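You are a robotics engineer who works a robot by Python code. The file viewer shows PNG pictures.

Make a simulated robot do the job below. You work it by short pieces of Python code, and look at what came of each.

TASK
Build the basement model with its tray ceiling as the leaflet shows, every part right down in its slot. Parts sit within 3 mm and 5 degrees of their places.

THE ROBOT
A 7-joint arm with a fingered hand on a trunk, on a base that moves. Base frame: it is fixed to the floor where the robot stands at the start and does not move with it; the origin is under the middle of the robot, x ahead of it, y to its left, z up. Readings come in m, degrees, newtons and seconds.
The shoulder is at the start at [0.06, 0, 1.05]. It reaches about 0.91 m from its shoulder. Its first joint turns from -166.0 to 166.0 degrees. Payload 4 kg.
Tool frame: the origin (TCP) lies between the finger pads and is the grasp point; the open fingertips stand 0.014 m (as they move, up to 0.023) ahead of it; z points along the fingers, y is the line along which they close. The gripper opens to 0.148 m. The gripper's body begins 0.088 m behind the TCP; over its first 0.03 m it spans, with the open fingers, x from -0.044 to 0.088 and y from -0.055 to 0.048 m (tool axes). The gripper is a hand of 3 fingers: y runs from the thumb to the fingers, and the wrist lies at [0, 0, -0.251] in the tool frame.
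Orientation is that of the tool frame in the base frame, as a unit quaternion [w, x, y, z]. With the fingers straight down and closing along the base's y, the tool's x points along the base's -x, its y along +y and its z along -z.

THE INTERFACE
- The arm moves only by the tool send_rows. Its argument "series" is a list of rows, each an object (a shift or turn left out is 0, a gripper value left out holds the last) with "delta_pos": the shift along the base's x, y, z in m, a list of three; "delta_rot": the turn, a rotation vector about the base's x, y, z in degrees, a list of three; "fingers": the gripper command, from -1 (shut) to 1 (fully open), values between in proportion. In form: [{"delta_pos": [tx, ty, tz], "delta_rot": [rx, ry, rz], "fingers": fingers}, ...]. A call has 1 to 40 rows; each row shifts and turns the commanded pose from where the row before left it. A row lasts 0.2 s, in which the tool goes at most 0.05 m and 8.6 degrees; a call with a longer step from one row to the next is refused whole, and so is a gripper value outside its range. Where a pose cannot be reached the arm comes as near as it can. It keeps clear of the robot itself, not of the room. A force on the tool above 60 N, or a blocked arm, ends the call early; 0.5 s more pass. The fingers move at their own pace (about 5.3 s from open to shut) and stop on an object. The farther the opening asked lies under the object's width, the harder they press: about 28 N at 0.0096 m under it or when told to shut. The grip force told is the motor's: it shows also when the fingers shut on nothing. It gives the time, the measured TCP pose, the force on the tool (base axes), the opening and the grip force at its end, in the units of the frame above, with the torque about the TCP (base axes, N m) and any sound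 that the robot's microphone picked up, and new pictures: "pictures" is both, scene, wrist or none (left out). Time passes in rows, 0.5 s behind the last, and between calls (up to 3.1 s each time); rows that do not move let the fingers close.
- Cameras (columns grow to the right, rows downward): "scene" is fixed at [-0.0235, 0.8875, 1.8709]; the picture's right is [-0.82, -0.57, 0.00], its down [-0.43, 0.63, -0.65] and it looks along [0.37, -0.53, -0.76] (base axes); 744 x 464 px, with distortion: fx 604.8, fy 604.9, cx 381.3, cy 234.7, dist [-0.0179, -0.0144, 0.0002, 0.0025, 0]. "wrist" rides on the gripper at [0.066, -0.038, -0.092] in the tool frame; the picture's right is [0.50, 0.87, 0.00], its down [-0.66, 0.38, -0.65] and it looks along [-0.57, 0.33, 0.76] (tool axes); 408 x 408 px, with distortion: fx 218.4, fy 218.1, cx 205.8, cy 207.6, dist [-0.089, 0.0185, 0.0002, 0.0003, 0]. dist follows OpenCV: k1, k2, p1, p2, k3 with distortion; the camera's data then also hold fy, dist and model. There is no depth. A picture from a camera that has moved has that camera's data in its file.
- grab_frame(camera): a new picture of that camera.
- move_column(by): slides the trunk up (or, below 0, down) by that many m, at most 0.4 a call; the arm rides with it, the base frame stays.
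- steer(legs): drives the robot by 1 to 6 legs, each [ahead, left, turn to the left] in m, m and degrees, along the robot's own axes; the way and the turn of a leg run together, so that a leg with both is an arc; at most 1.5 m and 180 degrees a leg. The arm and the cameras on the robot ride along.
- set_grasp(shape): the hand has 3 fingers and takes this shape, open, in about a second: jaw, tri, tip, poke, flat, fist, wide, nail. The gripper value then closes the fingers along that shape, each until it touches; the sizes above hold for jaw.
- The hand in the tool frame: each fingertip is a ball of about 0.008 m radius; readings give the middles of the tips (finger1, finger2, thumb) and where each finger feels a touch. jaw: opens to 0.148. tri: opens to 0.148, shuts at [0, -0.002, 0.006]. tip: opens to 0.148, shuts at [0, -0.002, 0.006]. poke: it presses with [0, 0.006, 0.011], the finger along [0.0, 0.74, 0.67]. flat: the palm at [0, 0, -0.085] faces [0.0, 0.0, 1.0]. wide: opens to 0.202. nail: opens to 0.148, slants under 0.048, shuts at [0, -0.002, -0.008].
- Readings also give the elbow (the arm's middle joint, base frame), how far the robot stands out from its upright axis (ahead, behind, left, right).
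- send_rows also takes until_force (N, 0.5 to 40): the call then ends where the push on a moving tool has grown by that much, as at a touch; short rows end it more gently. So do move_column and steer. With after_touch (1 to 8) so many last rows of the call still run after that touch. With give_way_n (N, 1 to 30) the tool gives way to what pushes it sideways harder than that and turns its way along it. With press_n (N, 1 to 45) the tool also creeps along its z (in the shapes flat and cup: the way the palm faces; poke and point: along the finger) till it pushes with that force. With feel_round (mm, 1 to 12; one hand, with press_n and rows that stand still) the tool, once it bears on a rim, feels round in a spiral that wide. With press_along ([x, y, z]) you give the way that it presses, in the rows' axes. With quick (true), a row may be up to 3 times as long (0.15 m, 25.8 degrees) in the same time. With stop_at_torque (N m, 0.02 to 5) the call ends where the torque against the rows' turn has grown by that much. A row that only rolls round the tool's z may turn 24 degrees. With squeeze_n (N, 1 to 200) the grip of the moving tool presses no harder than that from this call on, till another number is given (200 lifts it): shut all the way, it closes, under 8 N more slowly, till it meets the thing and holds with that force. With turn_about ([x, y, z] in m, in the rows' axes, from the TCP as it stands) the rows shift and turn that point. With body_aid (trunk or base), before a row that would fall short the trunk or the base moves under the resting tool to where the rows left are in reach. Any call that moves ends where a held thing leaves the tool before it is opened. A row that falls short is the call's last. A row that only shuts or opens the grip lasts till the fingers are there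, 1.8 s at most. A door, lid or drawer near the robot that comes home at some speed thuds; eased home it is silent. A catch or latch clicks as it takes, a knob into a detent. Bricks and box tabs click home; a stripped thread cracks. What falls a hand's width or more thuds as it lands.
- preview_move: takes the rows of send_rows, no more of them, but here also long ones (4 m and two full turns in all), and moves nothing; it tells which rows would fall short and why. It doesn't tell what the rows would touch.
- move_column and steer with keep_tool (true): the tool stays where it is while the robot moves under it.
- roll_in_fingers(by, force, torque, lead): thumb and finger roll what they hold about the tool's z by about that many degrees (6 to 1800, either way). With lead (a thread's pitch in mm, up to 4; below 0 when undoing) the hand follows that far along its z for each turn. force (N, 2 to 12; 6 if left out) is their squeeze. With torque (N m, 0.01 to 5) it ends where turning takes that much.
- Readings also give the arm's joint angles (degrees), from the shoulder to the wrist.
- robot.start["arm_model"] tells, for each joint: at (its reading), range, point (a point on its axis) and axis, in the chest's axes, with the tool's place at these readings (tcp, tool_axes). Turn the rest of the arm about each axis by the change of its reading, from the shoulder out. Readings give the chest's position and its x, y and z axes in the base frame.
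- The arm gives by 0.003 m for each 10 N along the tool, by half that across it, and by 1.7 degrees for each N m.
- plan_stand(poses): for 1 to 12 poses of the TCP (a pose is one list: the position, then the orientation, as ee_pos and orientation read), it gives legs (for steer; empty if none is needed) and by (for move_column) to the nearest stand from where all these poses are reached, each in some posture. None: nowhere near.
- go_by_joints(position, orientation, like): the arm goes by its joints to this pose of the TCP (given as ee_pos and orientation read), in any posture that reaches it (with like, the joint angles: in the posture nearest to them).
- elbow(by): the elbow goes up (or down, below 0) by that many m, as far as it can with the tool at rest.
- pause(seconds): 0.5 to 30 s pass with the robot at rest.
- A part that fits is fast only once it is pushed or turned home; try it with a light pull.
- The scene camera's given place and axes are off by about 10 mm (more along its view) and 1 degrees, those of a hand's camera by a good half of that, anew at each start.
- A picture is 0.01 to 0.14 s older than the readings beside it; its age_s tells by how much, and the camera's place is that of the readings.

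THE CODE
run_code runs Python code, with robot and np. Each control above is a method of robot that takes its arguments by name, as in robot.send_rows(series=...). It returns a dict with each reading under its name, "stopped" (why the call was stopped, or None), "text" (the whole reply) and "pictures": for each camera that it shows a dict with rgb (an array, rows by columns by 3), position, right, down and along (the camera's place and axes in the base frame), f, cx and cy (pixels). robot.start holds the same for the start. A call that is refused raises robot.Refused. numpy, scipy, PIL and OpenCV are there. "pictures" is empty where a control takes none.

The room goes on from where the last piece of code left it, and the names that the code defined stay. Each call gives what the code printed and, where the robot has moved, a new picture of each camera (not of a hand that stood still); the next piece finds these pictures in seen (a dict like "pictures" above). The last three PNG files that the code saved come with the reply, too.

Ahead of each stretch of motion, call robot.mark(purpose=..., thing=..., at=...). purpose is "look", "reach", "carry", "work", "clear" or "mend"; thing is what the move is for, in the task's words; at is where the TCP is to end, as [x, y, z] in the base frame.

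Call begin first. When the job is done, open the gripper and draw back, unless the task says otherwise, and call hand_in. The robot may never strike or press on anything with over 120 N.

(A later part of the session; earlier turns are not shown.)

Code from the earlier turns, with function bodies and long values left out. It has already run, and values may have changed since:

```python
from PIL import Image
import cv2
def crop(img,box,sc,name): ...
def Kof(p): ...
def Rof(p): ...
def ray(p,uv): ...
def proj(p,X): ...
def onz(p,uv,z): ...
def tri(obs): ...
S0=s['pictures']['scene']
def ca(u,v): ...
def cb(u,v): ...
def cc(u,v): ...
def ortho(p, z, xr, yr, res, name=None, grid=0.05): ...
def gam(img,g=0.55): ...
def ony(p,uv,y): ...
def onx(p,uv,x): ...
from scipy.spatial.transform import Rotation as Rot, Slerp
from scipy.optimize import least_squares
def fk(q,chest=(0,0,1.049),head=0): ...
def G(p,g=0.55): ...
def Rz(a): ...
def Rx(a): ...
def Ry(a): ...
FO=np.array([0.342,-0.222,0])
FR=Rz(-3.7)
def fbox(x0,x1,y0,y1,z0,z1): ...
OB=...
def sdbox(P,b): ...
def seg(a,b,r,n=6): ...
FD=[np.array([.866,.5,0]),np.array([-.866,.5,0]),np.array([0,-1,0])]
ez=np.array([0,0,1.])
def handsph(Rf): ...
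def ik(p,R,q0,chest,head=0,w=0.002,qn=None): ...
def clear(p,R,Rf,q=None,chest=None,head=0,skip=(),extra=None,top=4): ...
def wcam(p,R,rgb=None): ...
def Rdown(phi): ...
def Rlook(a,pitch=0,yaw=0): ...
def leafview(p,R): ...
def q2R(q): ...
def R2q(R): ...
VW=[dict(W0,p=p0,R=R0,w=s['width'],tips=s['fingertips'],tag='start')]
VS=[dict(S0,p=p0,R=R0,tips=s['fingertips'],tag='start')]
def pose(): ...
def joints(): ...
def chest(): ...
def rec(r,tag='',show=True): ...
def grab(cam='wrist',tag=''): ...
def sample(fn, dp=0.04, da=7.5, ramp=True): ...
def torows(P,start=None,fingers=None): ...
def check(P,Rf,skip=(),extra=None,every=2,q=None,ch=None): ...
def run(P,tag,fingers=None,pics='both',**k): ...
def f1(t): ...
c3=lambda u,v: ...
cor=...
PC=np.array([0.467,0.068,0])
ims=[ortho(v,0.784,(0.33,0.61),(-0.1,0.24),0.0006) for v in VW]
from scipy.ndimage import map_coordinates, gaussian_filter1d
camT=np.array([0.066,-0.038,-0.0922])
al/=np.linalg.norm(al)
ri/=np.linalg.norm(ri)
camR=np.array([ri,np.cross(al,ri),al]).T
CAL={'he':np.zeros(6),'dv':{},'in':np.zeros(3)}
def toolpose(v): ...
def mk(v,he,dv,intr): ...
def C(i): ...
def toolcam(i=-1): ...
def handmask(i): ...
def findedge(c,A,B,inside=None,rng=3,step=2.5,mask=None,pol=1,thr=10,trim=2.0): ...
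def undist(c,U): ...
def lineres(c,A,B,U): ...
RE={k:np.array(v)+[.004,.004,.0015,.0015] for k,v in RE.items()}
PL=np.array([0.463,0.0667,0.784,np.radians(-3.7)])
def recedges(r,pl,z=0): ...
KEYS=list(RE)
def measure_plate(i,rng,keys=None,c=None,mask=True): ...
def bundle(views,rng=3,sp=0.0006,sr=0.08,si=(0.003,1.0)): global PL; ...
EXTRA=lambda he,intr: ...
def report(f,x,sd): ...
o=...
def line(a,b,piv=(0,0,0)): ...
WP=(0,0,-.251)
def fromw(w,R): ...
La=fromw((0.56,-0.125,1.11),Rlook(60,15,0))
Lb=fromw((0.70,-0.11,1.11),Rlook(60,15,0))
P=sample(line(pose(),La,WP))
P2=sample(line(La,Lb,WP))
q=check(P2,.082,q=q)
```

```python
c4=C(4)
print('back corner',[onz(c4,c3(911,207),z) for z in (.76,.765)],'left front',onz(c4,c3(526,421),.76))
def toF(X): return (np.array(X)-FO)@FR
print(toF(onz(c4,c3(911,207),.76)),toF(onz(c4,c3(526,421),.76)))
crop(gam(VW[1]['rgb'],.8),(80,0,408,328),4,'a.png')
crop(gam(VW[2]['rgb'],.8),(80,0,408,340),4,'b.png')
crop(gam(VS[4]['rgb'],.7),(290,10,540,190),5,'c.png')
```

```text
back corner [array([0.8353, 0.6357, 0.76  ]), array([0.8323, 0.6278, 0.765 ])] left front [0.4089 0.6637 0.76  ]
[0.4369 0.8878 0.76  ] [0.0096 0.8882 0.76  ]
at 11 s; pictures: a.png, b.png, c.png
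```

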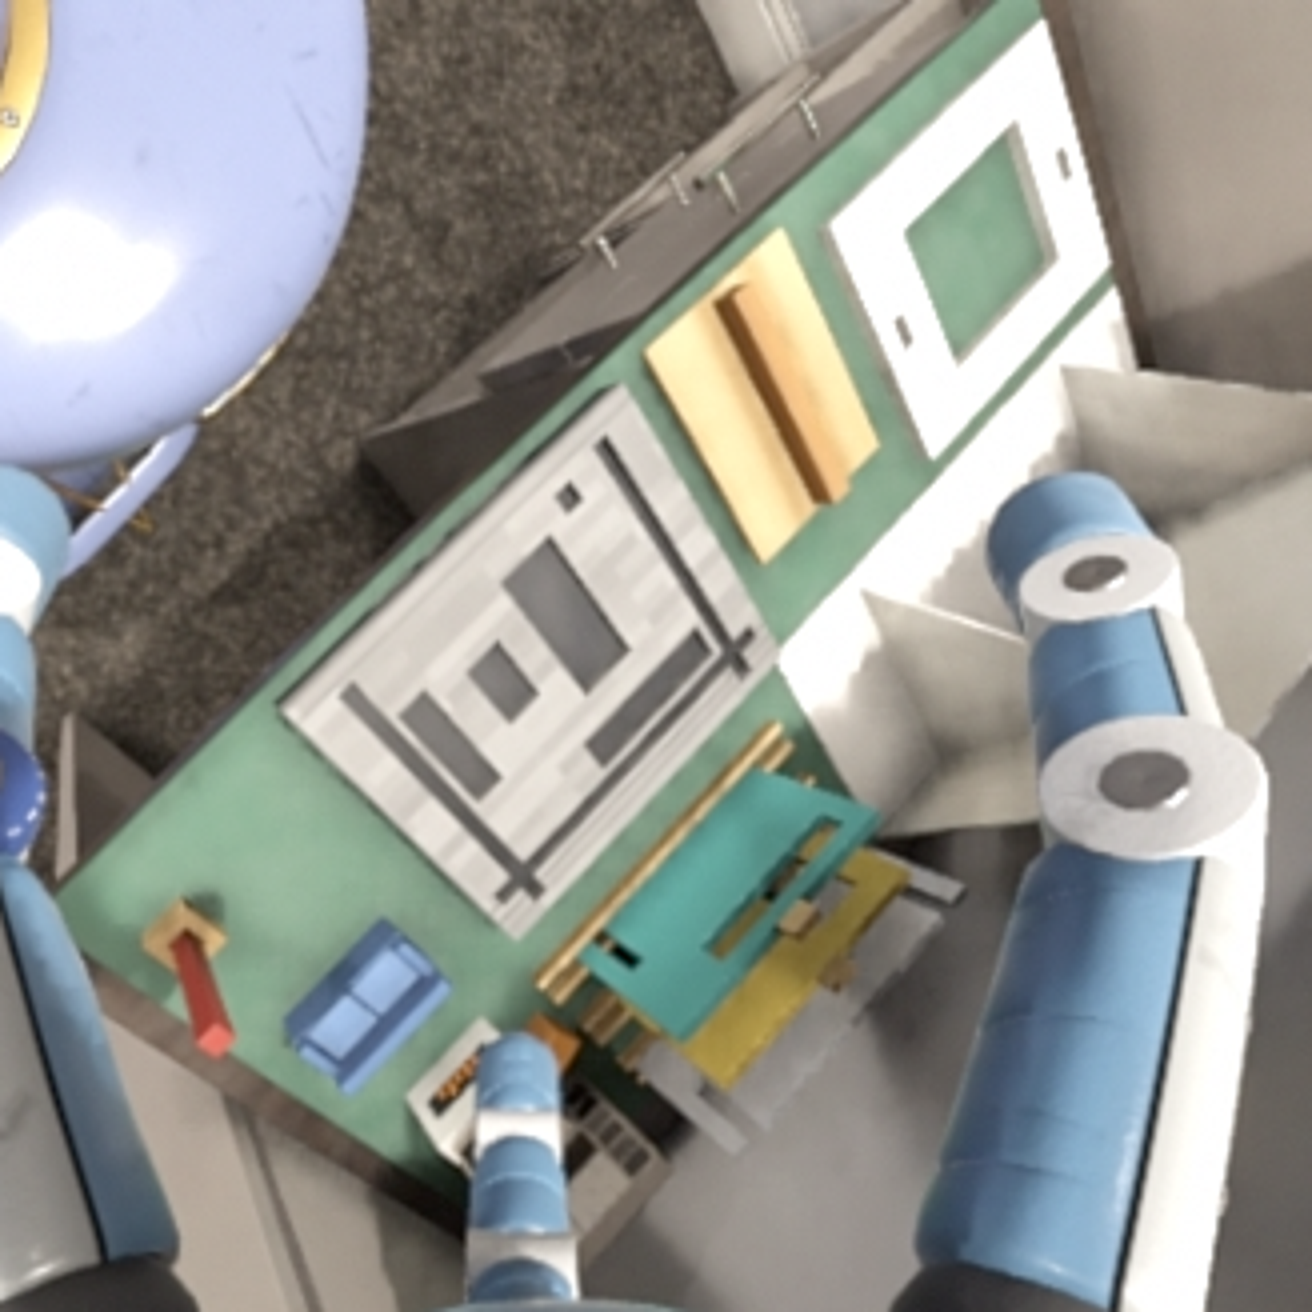

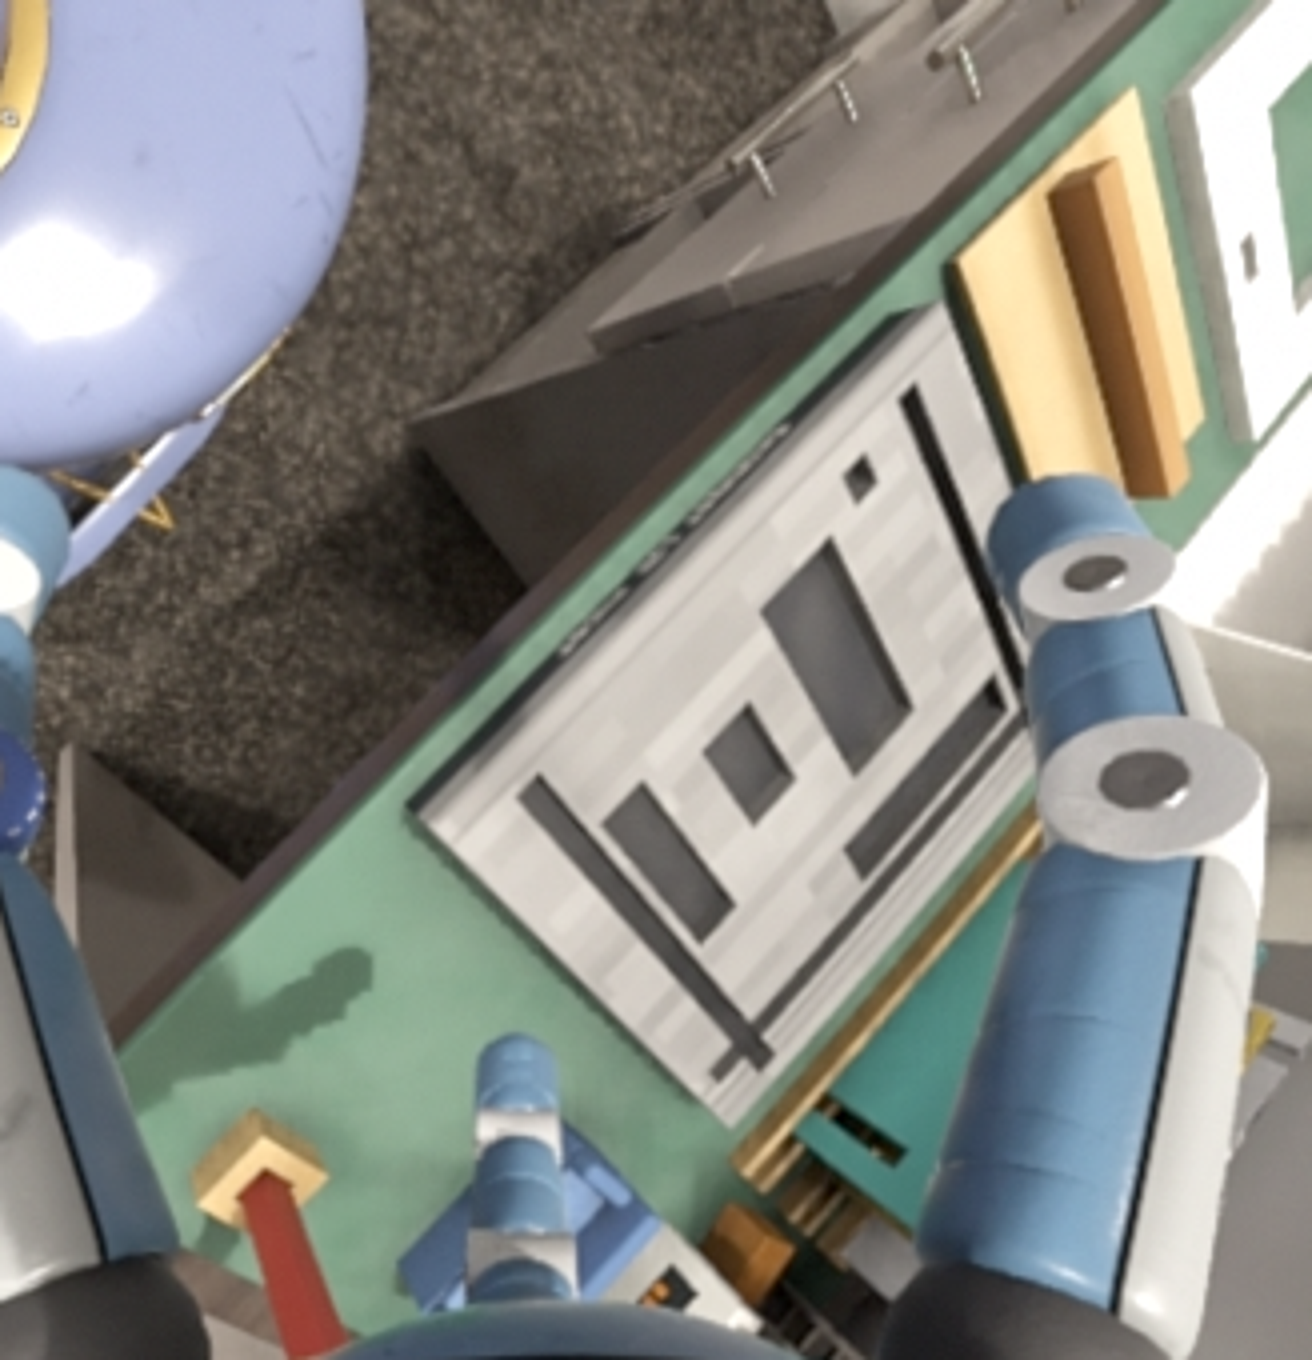

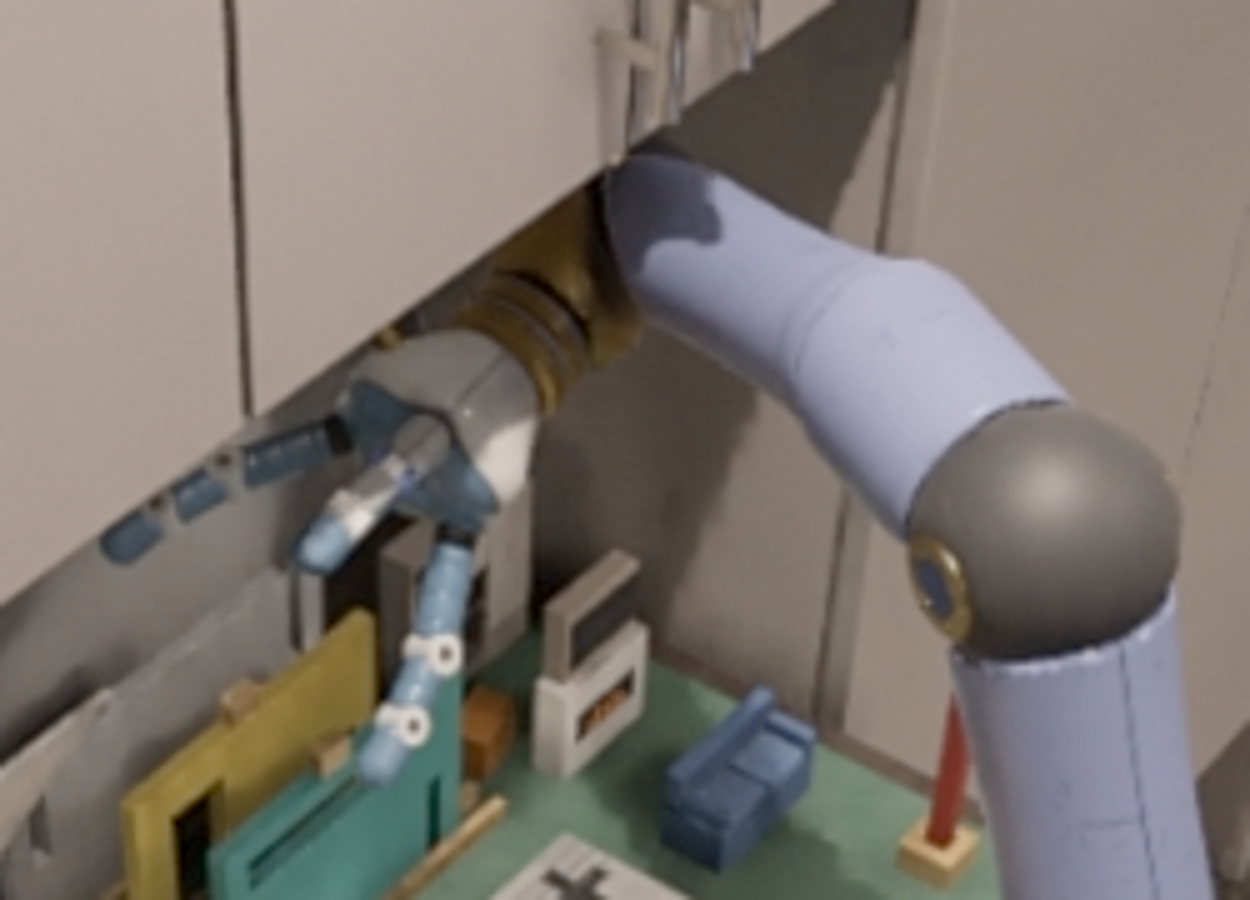

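```python
VW[4]['keys']=['L','B','bar','post']
for rng in (3,2): o=bundle([0,1,2,3,4],rng)
report(*o)
def view(c,box,k,lines=(),pts=(),name=None,g=.8,circ=()):
    im=np.array(Image.fromarray(gam(c['rgb'],g)).crop(box).resize((int((box[2]-box[0])*k),int((box[3]-box[1])*k)),Image.BICUBIC))
    T=lambda U:((U-box[:2]+.5)*k-.5)
    for L in lines:
        X=np.linspace(L[0],L[1],20);Xc=(X-c['position'])@Rof(c);ok=(Xc[:,2]>0.01)&(np.hypot(Xc[:,0],Xc[:,1])<1.6*Xc[:,2])
        if ok.sum()>1: cv2.polylines(im,[(T(proj(c,X[ok]))*16).astype('i4')],False,(255,0,255),1,cv2.LINE_AA,4)
    for X in pts:
        u=T(proj(c,X))[0];cv2.drawMarker(im,(int(round(u[0])),int(round(u[1]))),(255,0,0),cv2.MARKER_CROSS,9)
    for X,r_ in circ:
        u=T(proj(c,X))[0];cv2.circle(im,(int(u[0]*16),int(u[1]*16)),int(16*k*c['f']*r_/((X-c['position'])@Rof(c))[2]),(255,255,0),1,cv2.LINE_AA,4)
    if name:Image.fromarray(im).save(name)
    return im
ims=[]
for v in VS:
    row=[]
    for t in v['tips']:
        X=v['p']+v['R']@t;u=proj(v,X)[0].round().astype(int)
        row.append(view(v,(u[0]-15,u[1]-15,u[0]+15,u[1]+15),8,circ=[(X,.008)]))
    ims.append(np.vstack(row))
Image.fromarray(np.hstack(ims)).save('a.png')
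allp=lambda:[e for k in KEYS for e in recedges(RE[k],PL)]
view(S0,(330,165,480,290),7,allp(),name='b.png');view(C(4),(150,230,310,350),7,allp(),name='c.png')
```

```text
0 221 med 0.152 [ 0.07 -0.23 -0.14] [-0.07  0.   -0.03]
1 254 med 0.094 [0.03 0.02 0.55] [-0.01 -0.08  0.05]
2 345 med 0.075 [ 0.43  0.12 -0.17] [-0.01 -0.05 -0.04]
3 502 med 0.078 [-0.3   0.17 -0.18] [0.04 0.06 0.  ]
4 50 med 0.35 [-0.23 -0.09 -0.06] [-0.01  0.02 -0.  ]
he [-1.1745  0.6217  3.1689] [ 0.1112 -0.0252 -0.174 ] sd [0.9898 1.079  1.5481] [0.155  0.1559 0.1556]
in [-0.0021  0.5073 -0.2146] [0.0025 0.6767 0.7486]
PL [0.4629 0.0679 0.7781] -3.6139953971590857 [0.78   1.0902 1.5382]
sofa c -26.9 21.9 size 84.5 38.5
table c -26.7 -30.1 size 40.7 24.6
fire c -21.9 -75.0 size 70.4 20.5
bar c 46.9 33.8 size 22.3 100.5
post c -75.8 61.9 size 12.5 12.5
L c 0.5 95.0 size 175.0 10.2
R c 0.6 -95.0 size 175.3 10.7
B c 68.0 -0.0 size 10.2 230.4
at 11 s; pictures: a.png, b.png, c.png
```

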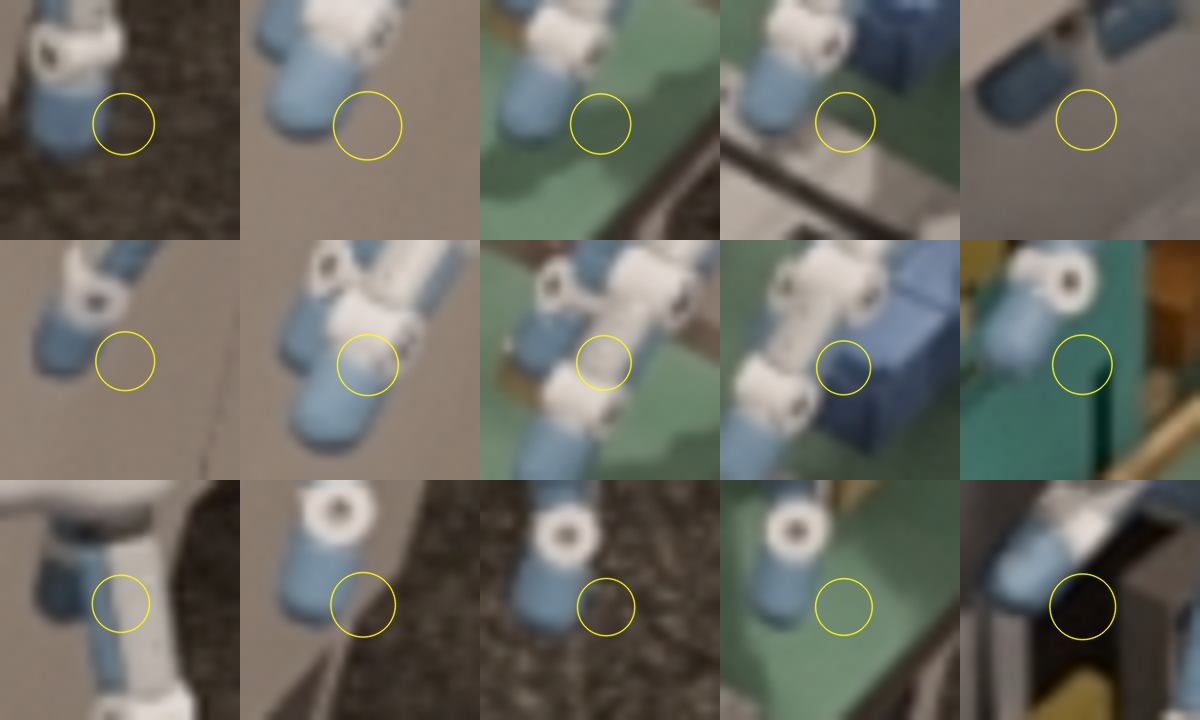

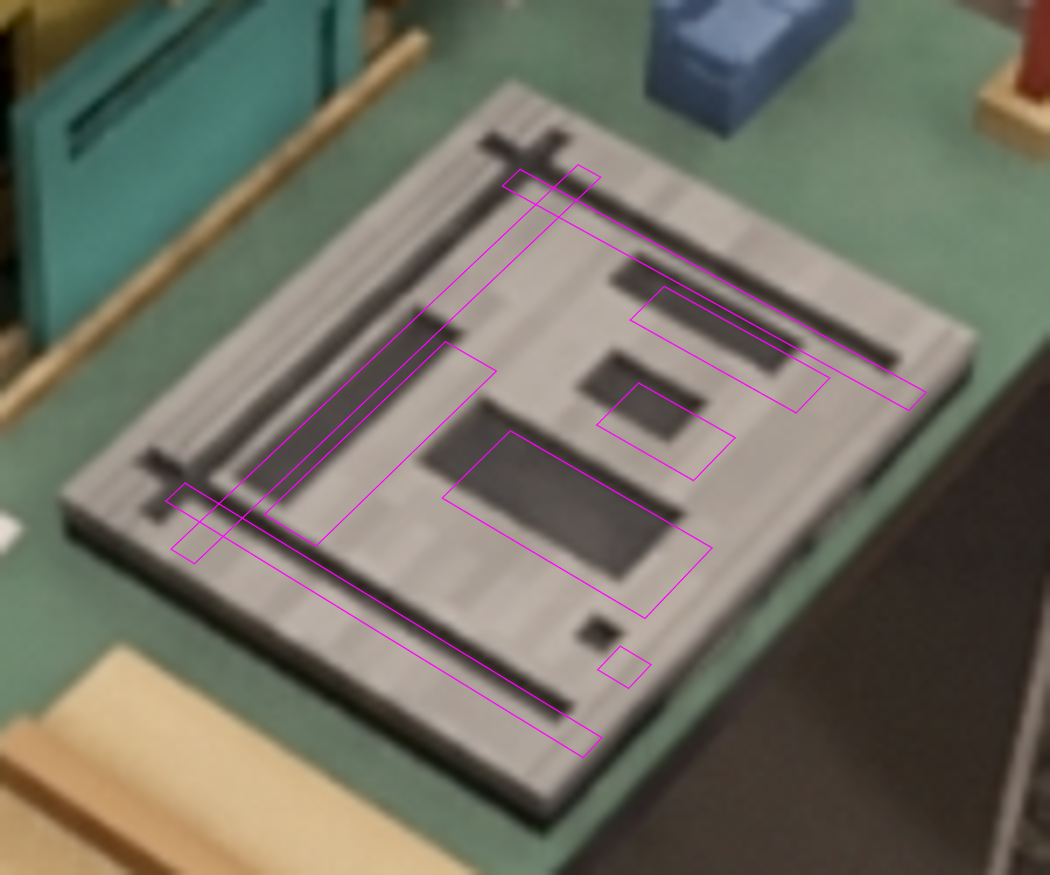

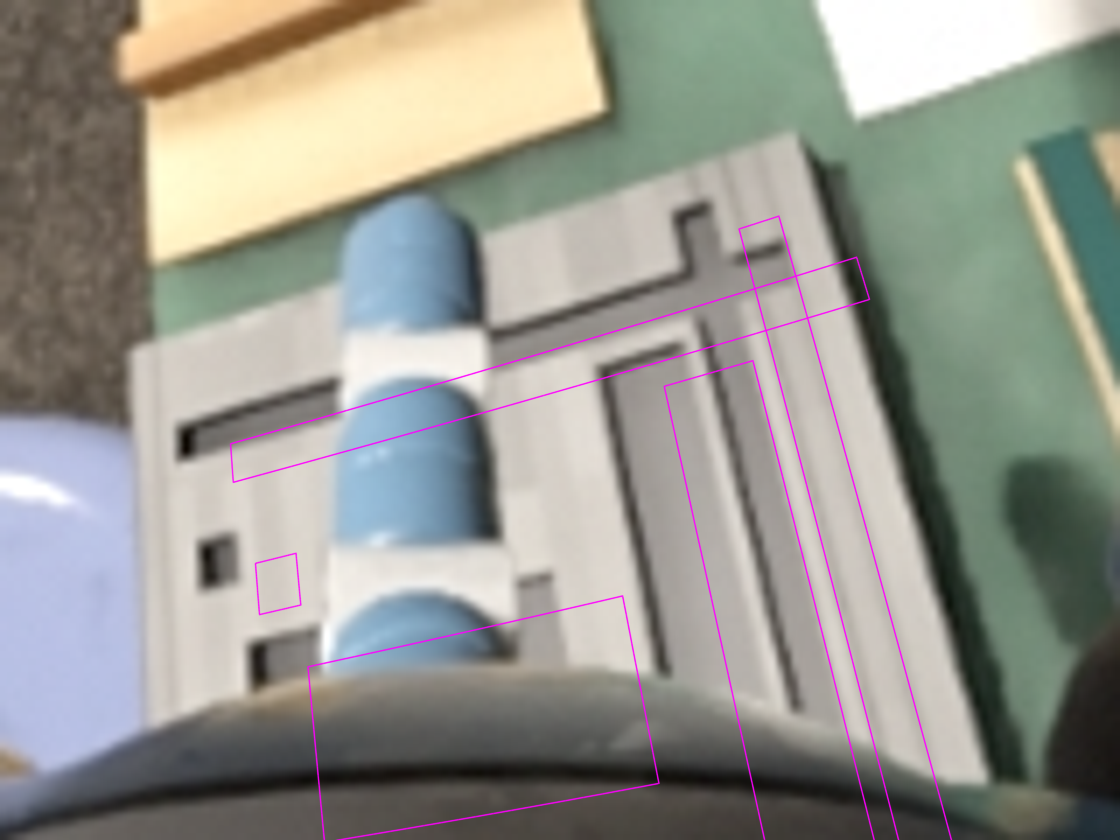

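```python
def plw(x,y,z=0): return PL[:3]+Rz(np.degrees(PL[3]))@np.array([x,y,z])
def seed(i,XU):
    def f(dv):
        c=mk(VW[i],CAL['he'],dv,CAL['in']);return np.r_[np.concatenate([proj(c,X)[0]-u for X,u in XU]),dv[:3]/.02,dv[3:]/.005]
    r=least_squares(f,np.zeros(6));CAL['dv'][i]=r.x;print('seed',r.x,r.fun.round(1))
def ub(box,k): return lambda u,v:(box[0]+(u+.5)/k-.5,box[1]+(v+.5)/k-.5)
u=ub((150,230),7)
seed(4,[(plw(RE['L'][0],RE['L'][3]),u(177,428)),(plw(RE['bar'][0],RE['bar'][3]),u(598,368)),(plw(RE['B'][0],RE['B'][3]),u(671,210)),(plw(RE['post'][0],RE['post'][3]),u(197,542)),(plw(RE['sofa'][0],RE['sofa'][3]),u(249,642))])
for rng in (2,2,1.5): o=bundle([0,1,2,3,4],rng)
report(*o)
view(C(4),(150,230,310,350),7,allp(),name='c.png')
view(toolcam(3),(20,100,408,330),3.4,circ=[(np.array(t),.008) for t in VW[3]['tips']],name='b.png');
```

```text
seed [ 0.0129 -0.0083 -0.0048 -0.0002 -0.0001 -0.0004] [-0.1 -0.4 -0.1 -0.2  0.2  0.3  0.2  0.1 -0.2  0.2  0.6 -0.4 -0.2 -0.
 -0.  -0.1]
0 221 med 0.154 [0.36 0.09 0.13] [-0.02 -0.02 -0.04]
1 254 med 0.098 [-0.15  0.01  0.09] [-0.03 -0.04  0.06]
2 305 med 0.075 [ 0.36 -0.19  0.06] [-0.01 -0.03 -0.05]
3 490 med 0.072 [-0.89  0.22 -0.01] [0.06 0.07 0.01]
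4 112 med 0.166 [ 0.32 -0.12 -0.27] [-0.02 -0.03  0.01]
he [  5.5812  -4.2104 -11.6192] [ 0.2313 -0.0501 -0.4411] sd [0.9306 1.072  1.4797] [0.1367 0.1423 0.1382]
in [-0.003  -0.0469 -0.6648] [0.0025 0.6451 0.6398]
PL [0.4546 0.0636 0.7942] -3.3231379608772955 [0.7131 1.066  1.4598]
sofa c -26.7 21.8 size 84.3 38.4
table c -26.5 -30.0 size 40.6 24.6
fire c -21.7 -74.7 size 70.3 20.5
bar c 46.9 33.7 size 22.4 100.2
post c -75.5 61.8 size 12.4 12.5
L c 0.8 94.6 size 174.8 10.3
R c 0.7 -94.6 size 175.0 10.7
B c 68.0 0.0 size 10.2 229.6
at 11 s; pictures: c.png, b.png
```

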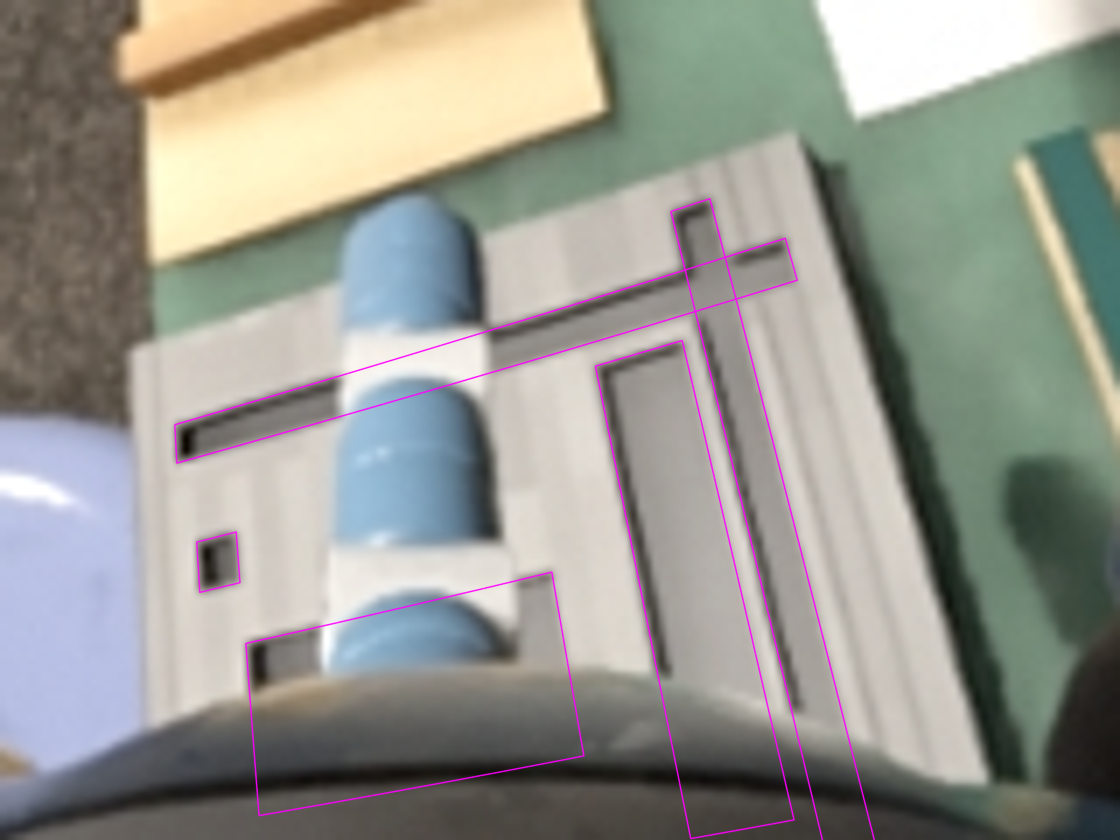

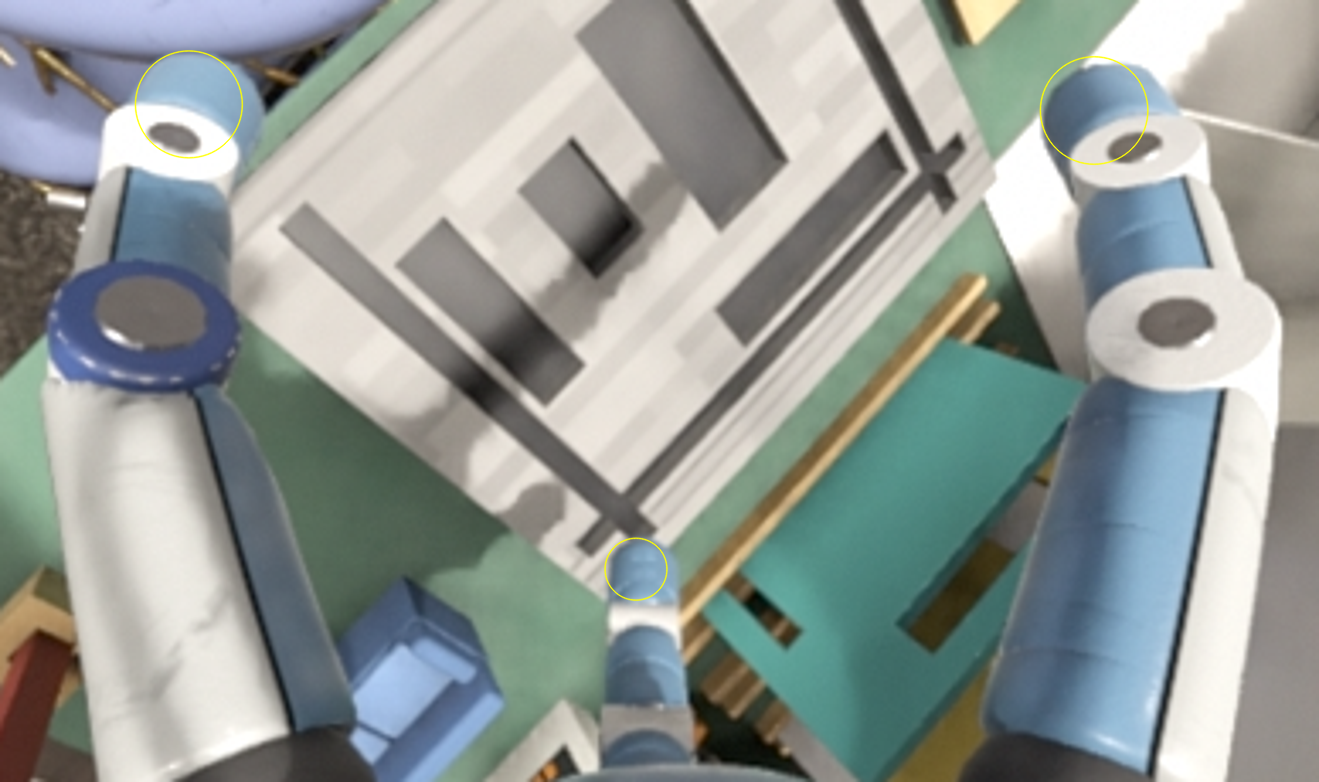

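```python
import inspect
def bundle(views,rng=3,sp=0.0007,sr=0.1,si=(0.002,0.7)):
    global PL
    M={i:measure_plate(i,rng) for i in views};RE0=np.concatenate([RE[k] for k in KEYS])
    x0=np.r_[CAL['he'],CAL['in'],PL,RE0,np.concatenate([CAL['dv'].get(i,np.zeros(6)) for i in views])]
    def f(x,det=False):
        he=x[:6];intr=x[6:9];pl=x[9:13];re=x[13:45].reshape(8,4);dv=x[45:].reshape(-1,6)
        E=[e for r in re for e in recedges(r,pl)];A=np.array([e[0] for e in E]);B=np.array([e[1] for e in E]);out=[]
        for j,i in enumerate(views):
            U,I=M[i];r=lineres(mk(VW[i],he,dv[j],intr),A[I],B[I],U)
            if det:print(i,len(r),'med',np.median(abs(r)).round(3),(dv[j,:3]*1e3).round(2),np.degrees(dv[j,3:]).round(2))
            r=r/0.3;out.append(np.sign(r)*np.sqrt(np.log1p(r*r)))
        g=[(re[5,2:].sum()+re[6,2:].sum())*1e5,(re[7,:2].mean()-.068)*1e5]
        return np.r_[np.concatenate(out),g,(he[:3]@camR)/[.004,.004,.012],he[3:]/np.radians(.6),intr/[si[0],si[1],si[1]],(dv[:,:3]/sp).ravel(),(dv[:,3:]/np.radians(sr)).ravel(),(re.ravel()-RE0)/.01,EXTRA(he,intr)]
    r=least_squares(f,x0,x_scale='jac',max_nfev=40);x=r.x
    CAL['he']=x[:6];CAL['in']=x[6:9];PL=x[9:13]
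    for j,k in enumerate(KEYS):RE[k]=x[13+4*j:17+4*j]
    for j,i in enumerate(views):CAL['dv'][i]=x[45+6*j:51+6*j]
    return f,x,np.sqrt(np.diag(np.linalg.inv(r.jac.T@r.jac)))
for rng in (2,1.5): o=bundle([0,1,2,3,4],rng)
report(*o)
c,h=chest();pf,Rf_,_,_=fk(joints(),c,h);print('fk-reading',pf-pose()[0],np.degrees(Rot.from_matrix(Rf_@pose()[1].T).as_rotvec()))
# scene camera from fingertips and plate
tp={(0,0):(68,122),(0,1):(62,108),(1,0):(304,107),(2,0):(533,110),(3,0):(53+720,102),(4,0):(1010,95),(4,1):(1013,103),(1,2):(313,113),(2,2):(546,122),(3,2):(781,120),(4,2):(1023,101)}
TIPS=[]
for (i,k),(a,b) in tp.items():
    v=VS[i];X=v['p']+v['R']@v['tips'][k];u0=proj(v,X)[0].round()
    TIPS.append((X,np.array(ub((u0[0]-15,u0[1]-15),8)(a%240,b))))
SC={'x':np.zeros(6)}
def mks(v,x):
    M=Rof(S0)@Rot.from_rotvec(x[3:]).as_matrix();c=dict(v);c.update(position=S0['position']+x[:3],right=M[:,0],down=M[:,1],along=M[:,2]);return c
def S(i=-1): return mks(VS[i],SC['x'])
def calscene(edges):
    if edges:
        U,I=measure_plate(0,2,KEYS,S(0),False);E=allp();A=np.array([e[0] for e in E]);B=np.array([e[1] for e in E])
    def f(x):
        c=mks(S0,x);r=[(proj(c,X)[0]-u)/.5 for X,u in TIPS]
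        if edges: e=lineres(c,A[I],B[I],U)/.3;r.append(.5*np.sign(e)*np.sqrt(np.log1p(e*e)))
        else: r+=[(proj(c,plw(.068,-.0946))[0]-ca(676,537))/.3,(proj(c,plw(.068,.0946))[0]-ca(428,772))/.3,(proj(c,plw(-.0755,.0618))[0]-ca(728,878))/.3]
        return np.r_[np.concatenate(r),(x[:3]@Rof(S0))/[.008,.008,.025],x[3:]/.015]
    r=least_squares(f,SC['x']);SC['x']=r.x;print('scene',r.x[:3],np.degrees(r.x[3:]),(r.fun[:2*len(TIPS)]*.5).round(1))
calscene(False);calscene(True)
c4=C(4);u1=ub((80,0),4)
print('leaf top near',tri([(S(0),(313,147)),(c4,c3(717,371))]))
print('leaf base',tri([(S(0),ca(314,802)),(c4,c3(817,741))]))
print('tri foot',tri([(S(0),ca(174,897)),(c4,c3(793,621)),(C(1),u1(861,591))]))
for z in (.77,.775):
    print(z,'back corner',toF(onz(c4,c3(911,207),z)),'left front',toF(onz(c4,c3(526,421),z)),'right back',toF(onz(S(0),ub((320,0),4.5)(222,500),z)),'ward',toF(onz(S(0),ub((320,0),4.5)(601,690),z)),toF(onz(C(1),u1(232,1098),z)),'deskFR',toF(onz(S(0),(508,182),z)))
```

```text
0 220 med 0.156 [ 0.17 -0.01  0.05] [-0.05 -0.01 -0.04]
1 254 med 0.1 [-0.17 -0.04  0.22] [-0.04 -0.06  0.06]
2 294 med 0.071 [ 0.55 -0.16  0.07] [-0.01 -0.04 -0.06]
3 491 med 0.07 [-0.66  0.1  -0.08] [0.07 0.06 0.01]
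4 112 med 0.168 [ 0.11  0.11 -0.26] [-0.   -0.02  0.  ]
he [  6.199   -4.8831 -13.5977] [ 0.1493 -0.043  -0.383 ] sd [1.0028 1.2041 1.7215] [0.1265 0.1326 0.1555]
in [-0.0009  0.024  -0.341 ] [0.0019 0.5532 0.553 ]
PL [0.4541 0.0626 0.7956] -3.3863563138497486 [0.8386 1.2469 1.7204]
sofa c -26.6 21.8 size 84.2 38.3
table c -26.4 -29.9 size 40.6 24.5
fire c -21.6 -74.6 size 70.2 20.5
bar c 46.9 33.7 size 22.4 100.0
post c -75.3 61.7 size 12.4 12.4
L c 0.9 94.6 size 174.6 10.3
R c 0.8 -94.6 size 174.8 10.7
B c 68.0 0.0 size 10.2 229.4
fk-reading [ 0.0003  0.     -0.0011] [ 0.     -0.0236  0.0504]
scene [ 0.0059 -0.0064 -0.0169] [ 0.1011  0.9303 -0.3064] [ 0.1 -0.9  0.7 -0.1  0.9  0.1  0.6  0.7  0.6  1.1 -0.  -0.1 -0.3  0.6
 -0.6  0.1 -0.1  0.2 -0.2  0.  -1.5 -0. ]
scene [-0.0015 -0.0052 -0.019 ] [ 0.3349  0.6744 -0.3477] [ 0.1 -0.8  0.8  0.2  0.6 -0.1  0.6  0.8  0.7  1.1  0.3  0.1 -0.1  0.7
 -0.7  0.   0.1  0.3  0.   0.2 -1.5 -0. ]
leaf top near (array([0.6119, 0.1812, 1.0361]), [0.0012643078255815442, 0.0012643078255815256])
leaf base (array([0.5718, 0.1865, 0.7745]), [0.0005760956101513674, 0.000576095610151228])
tri foot (array([0.5883, 0.2682, 0.7773]), [0.0014881509474310363, 0.0021901115698552387, 0.0017843741885347198])
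0.77 back corner [0.4401 0.8757 0.77  ] left front [0.0138 0.8749 0.77  ] right back [ 0.4446 -0.0121  0.77  ] ward [ 0.1551 -0.0126  0.77  ] [ 0.1404 -0.0142  0.77  ] deskFR [-0.0163 -0.008   0.77  ]
0.775 back corner [0.4376 0.8677 0.775 ] left front [0.017  0.8669 0.775 ] right back [ 0.4405 -0.0071  0.775 ] ward [ 0.1524 -0.0076  0.775 ] [ 0.1374 -0.0123  0.775 ] deskFR [-0.0183 -0.003   0.775 ]
at 11 s; pictures: none, as the robot has not moved
```

```python
def onF(c,uv,ax,val):
    o,d=ray(c,uv);return o+d*(val-toF(o)[ax])/(d@FR)[ax]
S_=S(0)
print('cab right end',toF(onF(S_,ub((320,0),4.5)(687,-3),1,-0.01)))
for uv in [(156,229),(339,93),(470,1)]: print([toF(onF(S_,uv,0,x)) for x in (.135,.15,.165)])
tl=np.array([0.6119,0.1812,1.0361]);print('leaf far top',onz(c4,c3(580,38),1.0361),toF(onz(c4,c3(580,38),1.0361)),toF(tl))
print('leaf side edge',toF(onF(c4,c3(1005,523),1,toF(tl)[1])),toF(onF(C(1),u1(878,838),1,toF(tl)[1])),toF(onF(C(1),u1(1035,822),1,toF(tl)[1])))
print('leaf bottom',toF(onz(S_,ub((130,130),5)(612,462),.776)),toF(onz(S_,ub((130,130),5)(297,710),.776)))
print('teal tab',toF(tri([(S_,ca(430,393)),(C(0),cc(632,843)),(C(1),u1(801,917))])[0]))
print('yellow tab',toF(tri([(S_,ca(339,340)),(C(1),u1(840,977)),(c4,c3(1195,925))])[0]))
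X,e=tri([(S_,ca(404,200)),(C(1),u1(738,1143)),(C(0),cc(325,850))]);print('grey R',toF(X),e)
X,e=tri([(C(1),u1(957,893)),(C(0),cc(657,953))]);print('grey L',toF(X),e)
```

```text
cab right end [ 0.1583 -0.01    1.2068]
[array([0.135 , 0.8355, 1.2286]), array([0.15  , 0.8291, 1.2123]), array([0.165 , 0.8228, 1.196 ])]
[array([0.135 , 0.4509, 1.235 ]), array([0.15  , 0.4345, 1.2188]), array([0.165 , 0.418 , 1.2027])]
[array([0.135 , 0.0409, 1.231 ]), array([0.15  , 0.0137, 1.2147]), array([ 0.165 , -0.0134,  1.1984])]
leaf far top [0.6372 0.5859 1.0361] [0.2425 0.8253 1.0361] [0.2433 0.4198 1.0361]
leaf side edge [0.3135 0.4198 0.9182] [0.3874 0.4198 0.7825] [0.2995 0.4198 0.9379]
leaf bottom [0.3895 0.5014 0.776 ] [0.3914 0.6932 0.776 ]
teal tab [0.2458 0.2818 0.9036]
yellow tab [0.304  0.2809 0.904 ]
grey R [0.3562 0.1702 0.8918] [0.002361633429453826, 0.004302833778027675, 0.0019440119689133634]
grey L [0.3521 0.3836 0.8937] [0.0017120090164192516, 0.0017120090164191844]
at 11 s; pictures: none, as the robot has not moved
```

```python
def fw(x,y,z): return FO+FR@np.array([x,y,z])
OB.update({'cab':fbox(0.152,0.5,-.02,0.905,1.205,2),'h1':fbox(0.115,0.16,0.17,0.25,1.23,1.42),'h2':fbox(0.115,0.16,0.61,0.69,1.23,1.42),
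'back':fbox(0.438,0.6,-0.1,1,0,2),'right':fbox(0.125,0.6,-0.6,-0.008,0,2),'left':fbox(0.012,0.6,0.868,1.5,0,2),'desk':fbox(-.018,0.5,0,0.905,0.74,0.774),
'leaf':(fw(.318,.62,.906),FR@Ry(-30),np.array([0.003,0.203,0.151])),
'leafsup':fbox(.21,.265,.495,.75,.774,1.0),
'teal':fbox(.241,.251,.19,.37,.774,.904),'yellow':fbox(.299,.309,.19,.37,.774,.904),'grey':fbox(.35,.36,.16,.395,.774,.893),
'bar':fbox(.31,.34,.03,.135,.774,.885),'fire':fbox(.23,.255,.045,.12,.774,.875),'post':fbox(.035,.05,.04,.055,.774,.89)})
lb=OB['leaf'];LG=np.array([lb[0]+lb[1]@[0,y,z] for y in np.linspace(-.18,.18,7) for z in np.linspace(-.13,.11,5)])
from scipy.ndimage import distance_transform_edt
hm=handmask(4);hm[:3]=1;hm[:,:3]=1;hm[:,-3:]=1;hm[270:320,195:225]=0;SD=distance_transform_edt(hm==0)-distance_transform_edt(hm>0)
def lookscore(x,wt,det=False):
    p,R=fromw(x[:3],Rlook(*x[3:]));c=wcam(p,R);c['position']=c['position']+R@CAL['he'][:3]
    Xc=(LG-c['position'])@Rof(c);ok=np.hypot(Xc[:,0],Xc[:,1])<1.6*Xc[:,2]
    U=proj(c,LG);J=np.stack([proj(c,LG+lb[1][:,1]*.001)-U,proj(c,LG+lb[1][:,2]*.001)-U],2);sv=np.linalg.svd(J)[1][:,1]
    vis=ok/(1+np.exp(-map_coordinates(SD,[U[:,1],U[:,0]],order=1,mode='nearest')/5))
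    cl=clear(p,R,.082,top=6);pen=sum(max(0,.02-a[0])**2 for a in cl)*1e4+max(0,x[2]-1.125)**2*1e4
    if det:print(x,p,cl[:3],'\n',(sv*vis).reshape(7,5).T.round(2));return p,R
    return -(np.sqrt(np.minimum(sv,.7))*vis*wt).sum()/wt.sum()+pen
from scipy.optimize import minimize
ims=[];LK=[]
for wt,x0 in [(np.repeat([1,1,1,1,.3,.2,.1],5),[.68,0,1.11,60,15,0]),(np.repeat([0,0,0,.5,1,1,1],5),[.70,.18,1.11,70,10,0])]:
    sc_=np.array([.01,.01,.01,5,3,3]);r=minimize(lambda y:lookscore(y*sc_,wt),np.array(x0)/sc_,method='BFGS',options={'maxiter':40,'eps':1e-2})
    LK.append(lookscore(r.x*sc_,wt,True));q,e=ik(*LK[-1],joints(),*chest());print(q.round(0),e,clear(*LK[-1],.082,q,*chest()));ims.append(leafview(*LK[-1]))
Image.fromarray(np.hstack(ims)).save('a.png')
```

```text
[ 0.6831 -0.0006  1.1338 61.7994 12.3199 -1.3788] [0.7048 0.2436 1.0802] [(0.0126, 'fing', 'back'), (0.0146, 'cam', 'cab'), (0.017, 'fing', 'leaf')] 
 [[0.   0.   0.17 0.22 0.19 0.16 0.14]
 [0.   0.22 0.31 0.26 0.22 0.18 0.16]
 [0.19 0.46 0.38 0.31 0.25 0.21 0.17]
 [0.23 0.48 0.47 0.37 0.29 0.24 0.19]
 [0.29 0.71 0.58 0.44 0.34 0.27 0.21]]
[-11.  29. -27.  69.  90.  98.  51.] 6.402531870168405e-06 [(0.0113, 'fore', 'cab'), (0.0126, 'fing', 'back'), (0.0146, 'cam', 'cab'), (0.017, 'fing', 'leaf')]
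[ 0.6978  0.1821  1.1083 76.2289  8.3907  0.3903] [0.7121 0.43   1.0717] [(0.0199, 'fing', 'back'), (0.0214, 'fing', 'leaf'), (0.0216, 'cam', 'cab')] 
 [[0.   0.   0.   0.   0.17 0.22 0.19]
 [0.   0.   0.   0.   0.32 0.28 0.23]
 [0.   0.   0.   0.   0.4  0.34 0.28]
 [0.   0.   0.   0.02 0.45 0.45 0.35]
 [0.   0.   0.   0.15 0.82 0.58 0.42]]
[-26.  35. -21.  63.  95.  79.  39.] 6.830971328919972e-06 [(0.0199, 'fing', 'back'), (0.0214, 'fing', 'leaf'), (0.0216, 'cam', 'cab'), (0.0279, 'fore', 'cab')]
at 11 s; pictures: a.png
```

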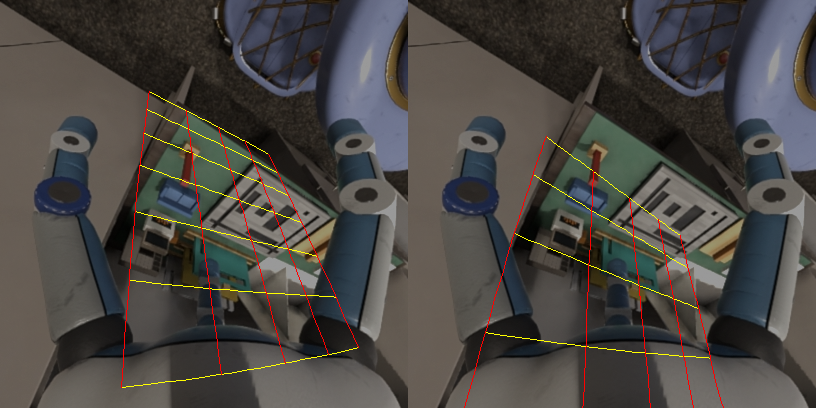

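```python
def bez(pts,t):
    p=[np.array(a,float) for a in pts]
    while len(p)>1:p=[a*(1-t)+b*t for a,b in zip(p[:-1],p[1:])]
    return p[0]
def curve(a,mids,b,piv=(0,0,0)):
    piv=np.array(piv,float);l=line(a,b,piv);pts=[a[0]+a[1]@piv]+list(mids)+[b[0]+b[1]@piv]
    def f(t):
        R=l(t)[1];return bez(pts,t)-R@piv,R
    return f
Lb=fromw((0.678,-0.06,1.112),Rlook(66,9,0))
P=sample(curve(pose(),[(0.675,-0.135,1.11)],Lb,WP),dp=.025);q=check(P,.082,every=1)
```

```text
0 [0.583 0.116 1.047] [ -5.  15. -35.  93.  75. 112.  36.] 0.0 [(0.0277, 'fore', 'cab'), (0.0404, 'fore', 'h1'), (0.0451, 'cam', 'cab')]
1 [0.598 0.116 1.049] [ -4.  18. -35.  90.  77. 112.  37.] 0.0 [(0.0254, 'fore', 'cab'), (0.0369, 'fore', 'h1'), (0.0438, 'cam', 'cab')]
2 [0.621 0.118 1.052] [ -3.  22. -34.  85.  81. 113.  38.] 0.0 [(0.0234, 'fore', 'cab'), (0.0281, 'fore', 'h1'), (0.0417, 'cam', 'cab')]
3 [0.643 0.122 1.055] [ -2.  25. -32.  80.  84. 113.  39.] 0.0 [(0.0233, 'fore', 'cab'), (0.0252, 'fore', 'h1'), (0.0391, 'cam', 'cab')]
4 [0.663 0.131 1.059] [ -2.  28. -31.  76.  87. 112.  41.] 0.0 [(0.0203, 'fore', 'cab'), (0.0272, 'fore', 'h1'), (0.0359, 'cam', 'cab')]
5 [0.68  0.146 1.063] [ -2.  30. -30.  72.  89. 111.  42.] 0.0 [(0.0172, 'fore', 'cab'), (0.028, 'fing', 'leaf'), (0.0305, 'fing', 'back')]
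6 [0.69  0.165 1.068] [ -3.  31. -29.  71.  91. 108.  43.] 0.0 [(0.0126, 'fing', 'leaf'), (0.0162, 'fore', 'cab'), (0.0216, 'fing', 'back')]
7 [0.693 0.18  1.071] [ -5.  31. -28.  71.  92. 107.  43.] 0.0 [(0.0104, 'fing', 'leaf'), (0.0158, 'fore', 'cab'), (0.0196, 'fing', 'back')]
8 [0.694 0.187 1.073] [ -5.  31. -28.  71.  92. 106.  43.] 0.0 [(0.0115, 'fing', 'leaf'), (0.0157, 'fore', 'cab'), (0.0196, 'fing', 'back')]
at 11 s; pictures: none, as the robot has not moved
```

```python
c,h=chest()
tests={'Lb':Lb,'L2':LK[1],'grey':(fw(.355,.277,.90),FR@Rdown(90)),'yel':(fw(.304,.28,.90),FR@Rdown(90)),'teal':(fw(.246,.28,.90),FR@Rdown(90)),'Bslot':(plw(.068,0,.11),FR@Rdown(90)),'bar':(fw(.325,.08,.88),FR@Rdown(90)),'fire':(fw(.243,.08,.88),FR@Rdown(90)),'table':(fw(.28,.13,.79),FR@Rdown(90)),'sofaP':(plw(-.027,.02,.02),FR@Rdown(180)),'postP':(plw(-.075,.06,.1),FR@Rdown(180))}
for z in (.85,.81,.78):
    print(z)
    for k,T in tests.items():
        ch=np.array([c[0],c[1],z]);q,e=ik(*T,joints(),ch,h);print('  ',k,q.round(0),round(e,4),[a for a in clear(*T,.03,q,ch,h,top=60) if a[1] in('fore','upper')][:1])
```

```text
0.85
   Lb [ -5.  30. -27.  71.  91. 106.  43.] 0.0 [(0.0152, 'fore', 'cab')]
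   L2 [-26.  35. -21.  63.  95.  79.  39.] 0.0 [(0.0275, 'fore', 'cab')]
   grey [-19.  39. -43.  55.  26.  94. -12.] 0.0 [(0.0143, 'fore', 'cab')]
   yel [-23.  27. -38.  72.  16.  86.  -9.] 0.0 [(0.0037, 'fore', 'cab')]
   teal [-24.  14. -31.  88.   7.  80.  -4.] 0.0 [(-0.0022, 'fore', 'cab')]
   Bslot [-20.  -2. -18. 104.  -1.  78.   6.] 0.0 [(0.0056, 'fore', 'cab')]
   bar [  1.  39. -43.  59.  26.  91. -34.] 0.0 [(0.0221, 'fore', 'cab')]
   fire [ -3.  22. -40.  83.  14.  80. -34.] 0.0 [(0.0144, 'fore', 'cab')]
   table [ -8.  29. -39.  89.  19.  68. -30.] 0.0 [(0.0402, 'fore', 'cab')]
   sofaP [-30. -15. -19. 132.  -5.  62. -72.] 0.0 [(0.123, 'fore', 'cab')]
   postP [-37. -24. -12. 125.  -5.  79. -59.] 0.0 [(0.1061, 'fore', 'cab')]
0.81
   Lb [ -3.  30. -26.  64.  93. 106.  50.] 0.0 [(0.0404, 'fore', 'cab')]
   L2 [-25.  35. -22.  55.  93.  79.  47.] 0.0 [(0.0287, 'fore', 'leaf')]
   grey [-16.  41. -46.  44.  29. 103. -11.] 0.0 [(0.0143, 'fore', 'cab')]
   yel [-22.  27. -39.  64.  17.  94.  -9.] 0.0 [(0.0143, 'fore', 'cab')]
   teal [-24.  14. -31.  81.   7.  87.  -3.] 0.0 [(0.0101, 'fore', 'cab')]
   Bslot [-20.  -2. -18.  97.  -1.  85.   6.] 0.0 [(0.0081, 'fore', 'cab')]
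   bar [  3.  40. -45.  49.  28.  99. -33.] 0.0 [(0.0343, 'fore', 'cab')]
   fire [ -2.  22. -41.  76.  14.  87. -34.] 0.0 [(0.0289, 'fore', 'cab')]
   table [ -8.  27. -39.  85.  18.  74. -29.] 0.0 [(0.0636, 'fore', 'cab')]
   sofaP [-31. -17. -19. 126.  -6.  70. -71.] 0.0 [(0.1175, 'upper', 'desk')]
   postP [-37. -24. -11. 118.  -5.  86. -59.] 0.0 [(0.1061, 'fore', 'cab')]
0.78
   Lb [ -1.  31. -25.  57.  94. 106.  56.] 0.0 [(0.0531, 'fore', 'cab')]
   L2 [-24.  37. -22.  48.  93.  80.  53.] 0.0 [(0.0193, 'fore', 'leaf')]
   grey [-12.  45. -49.  30.  36. 112.  -9.] 0.0 [(0.0143, 'fore', 'cab')]
   yel [-21.  29. -41.  57.  19. 100.  -9.] 0.0 [(0.0143, 'fore', 'cab')]
   teal [-23.  15. -32.  74.   8.  93.  -4.] 0.0 [(0.0143, 'fore', 'cab')]
   Bslot [-20.  -2. -18.  91.  -1.  90.   6.] 0.0 [(0.0087, 'fore', 'cab')]
   bar [  6.  43. -47.  39.  31. 106. -32.] 0.0 [(0.0343, 'fore', 'cab')]
   fire [ -1.  23. -42.  70.  15.  93. -34.] 0.0 [(0.0343, 'fore', 'cab')]
   table [ -8.  26. -40.  81.  17.  79. -28.] 0.0 [(0.0817, 'fore', 'cab')]
   sofaP [-32. -18. -19. 122.  -6.  76. -71.] 0.0 [(0.1138, 'upper', 'desk')]
   postP [-37. -24. -11. 112.  -4.  91. -59.] 0.0 [(0.1061, 'fore', 'cab')]
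at 11 s; pictures: none, as the robot has not moved
```

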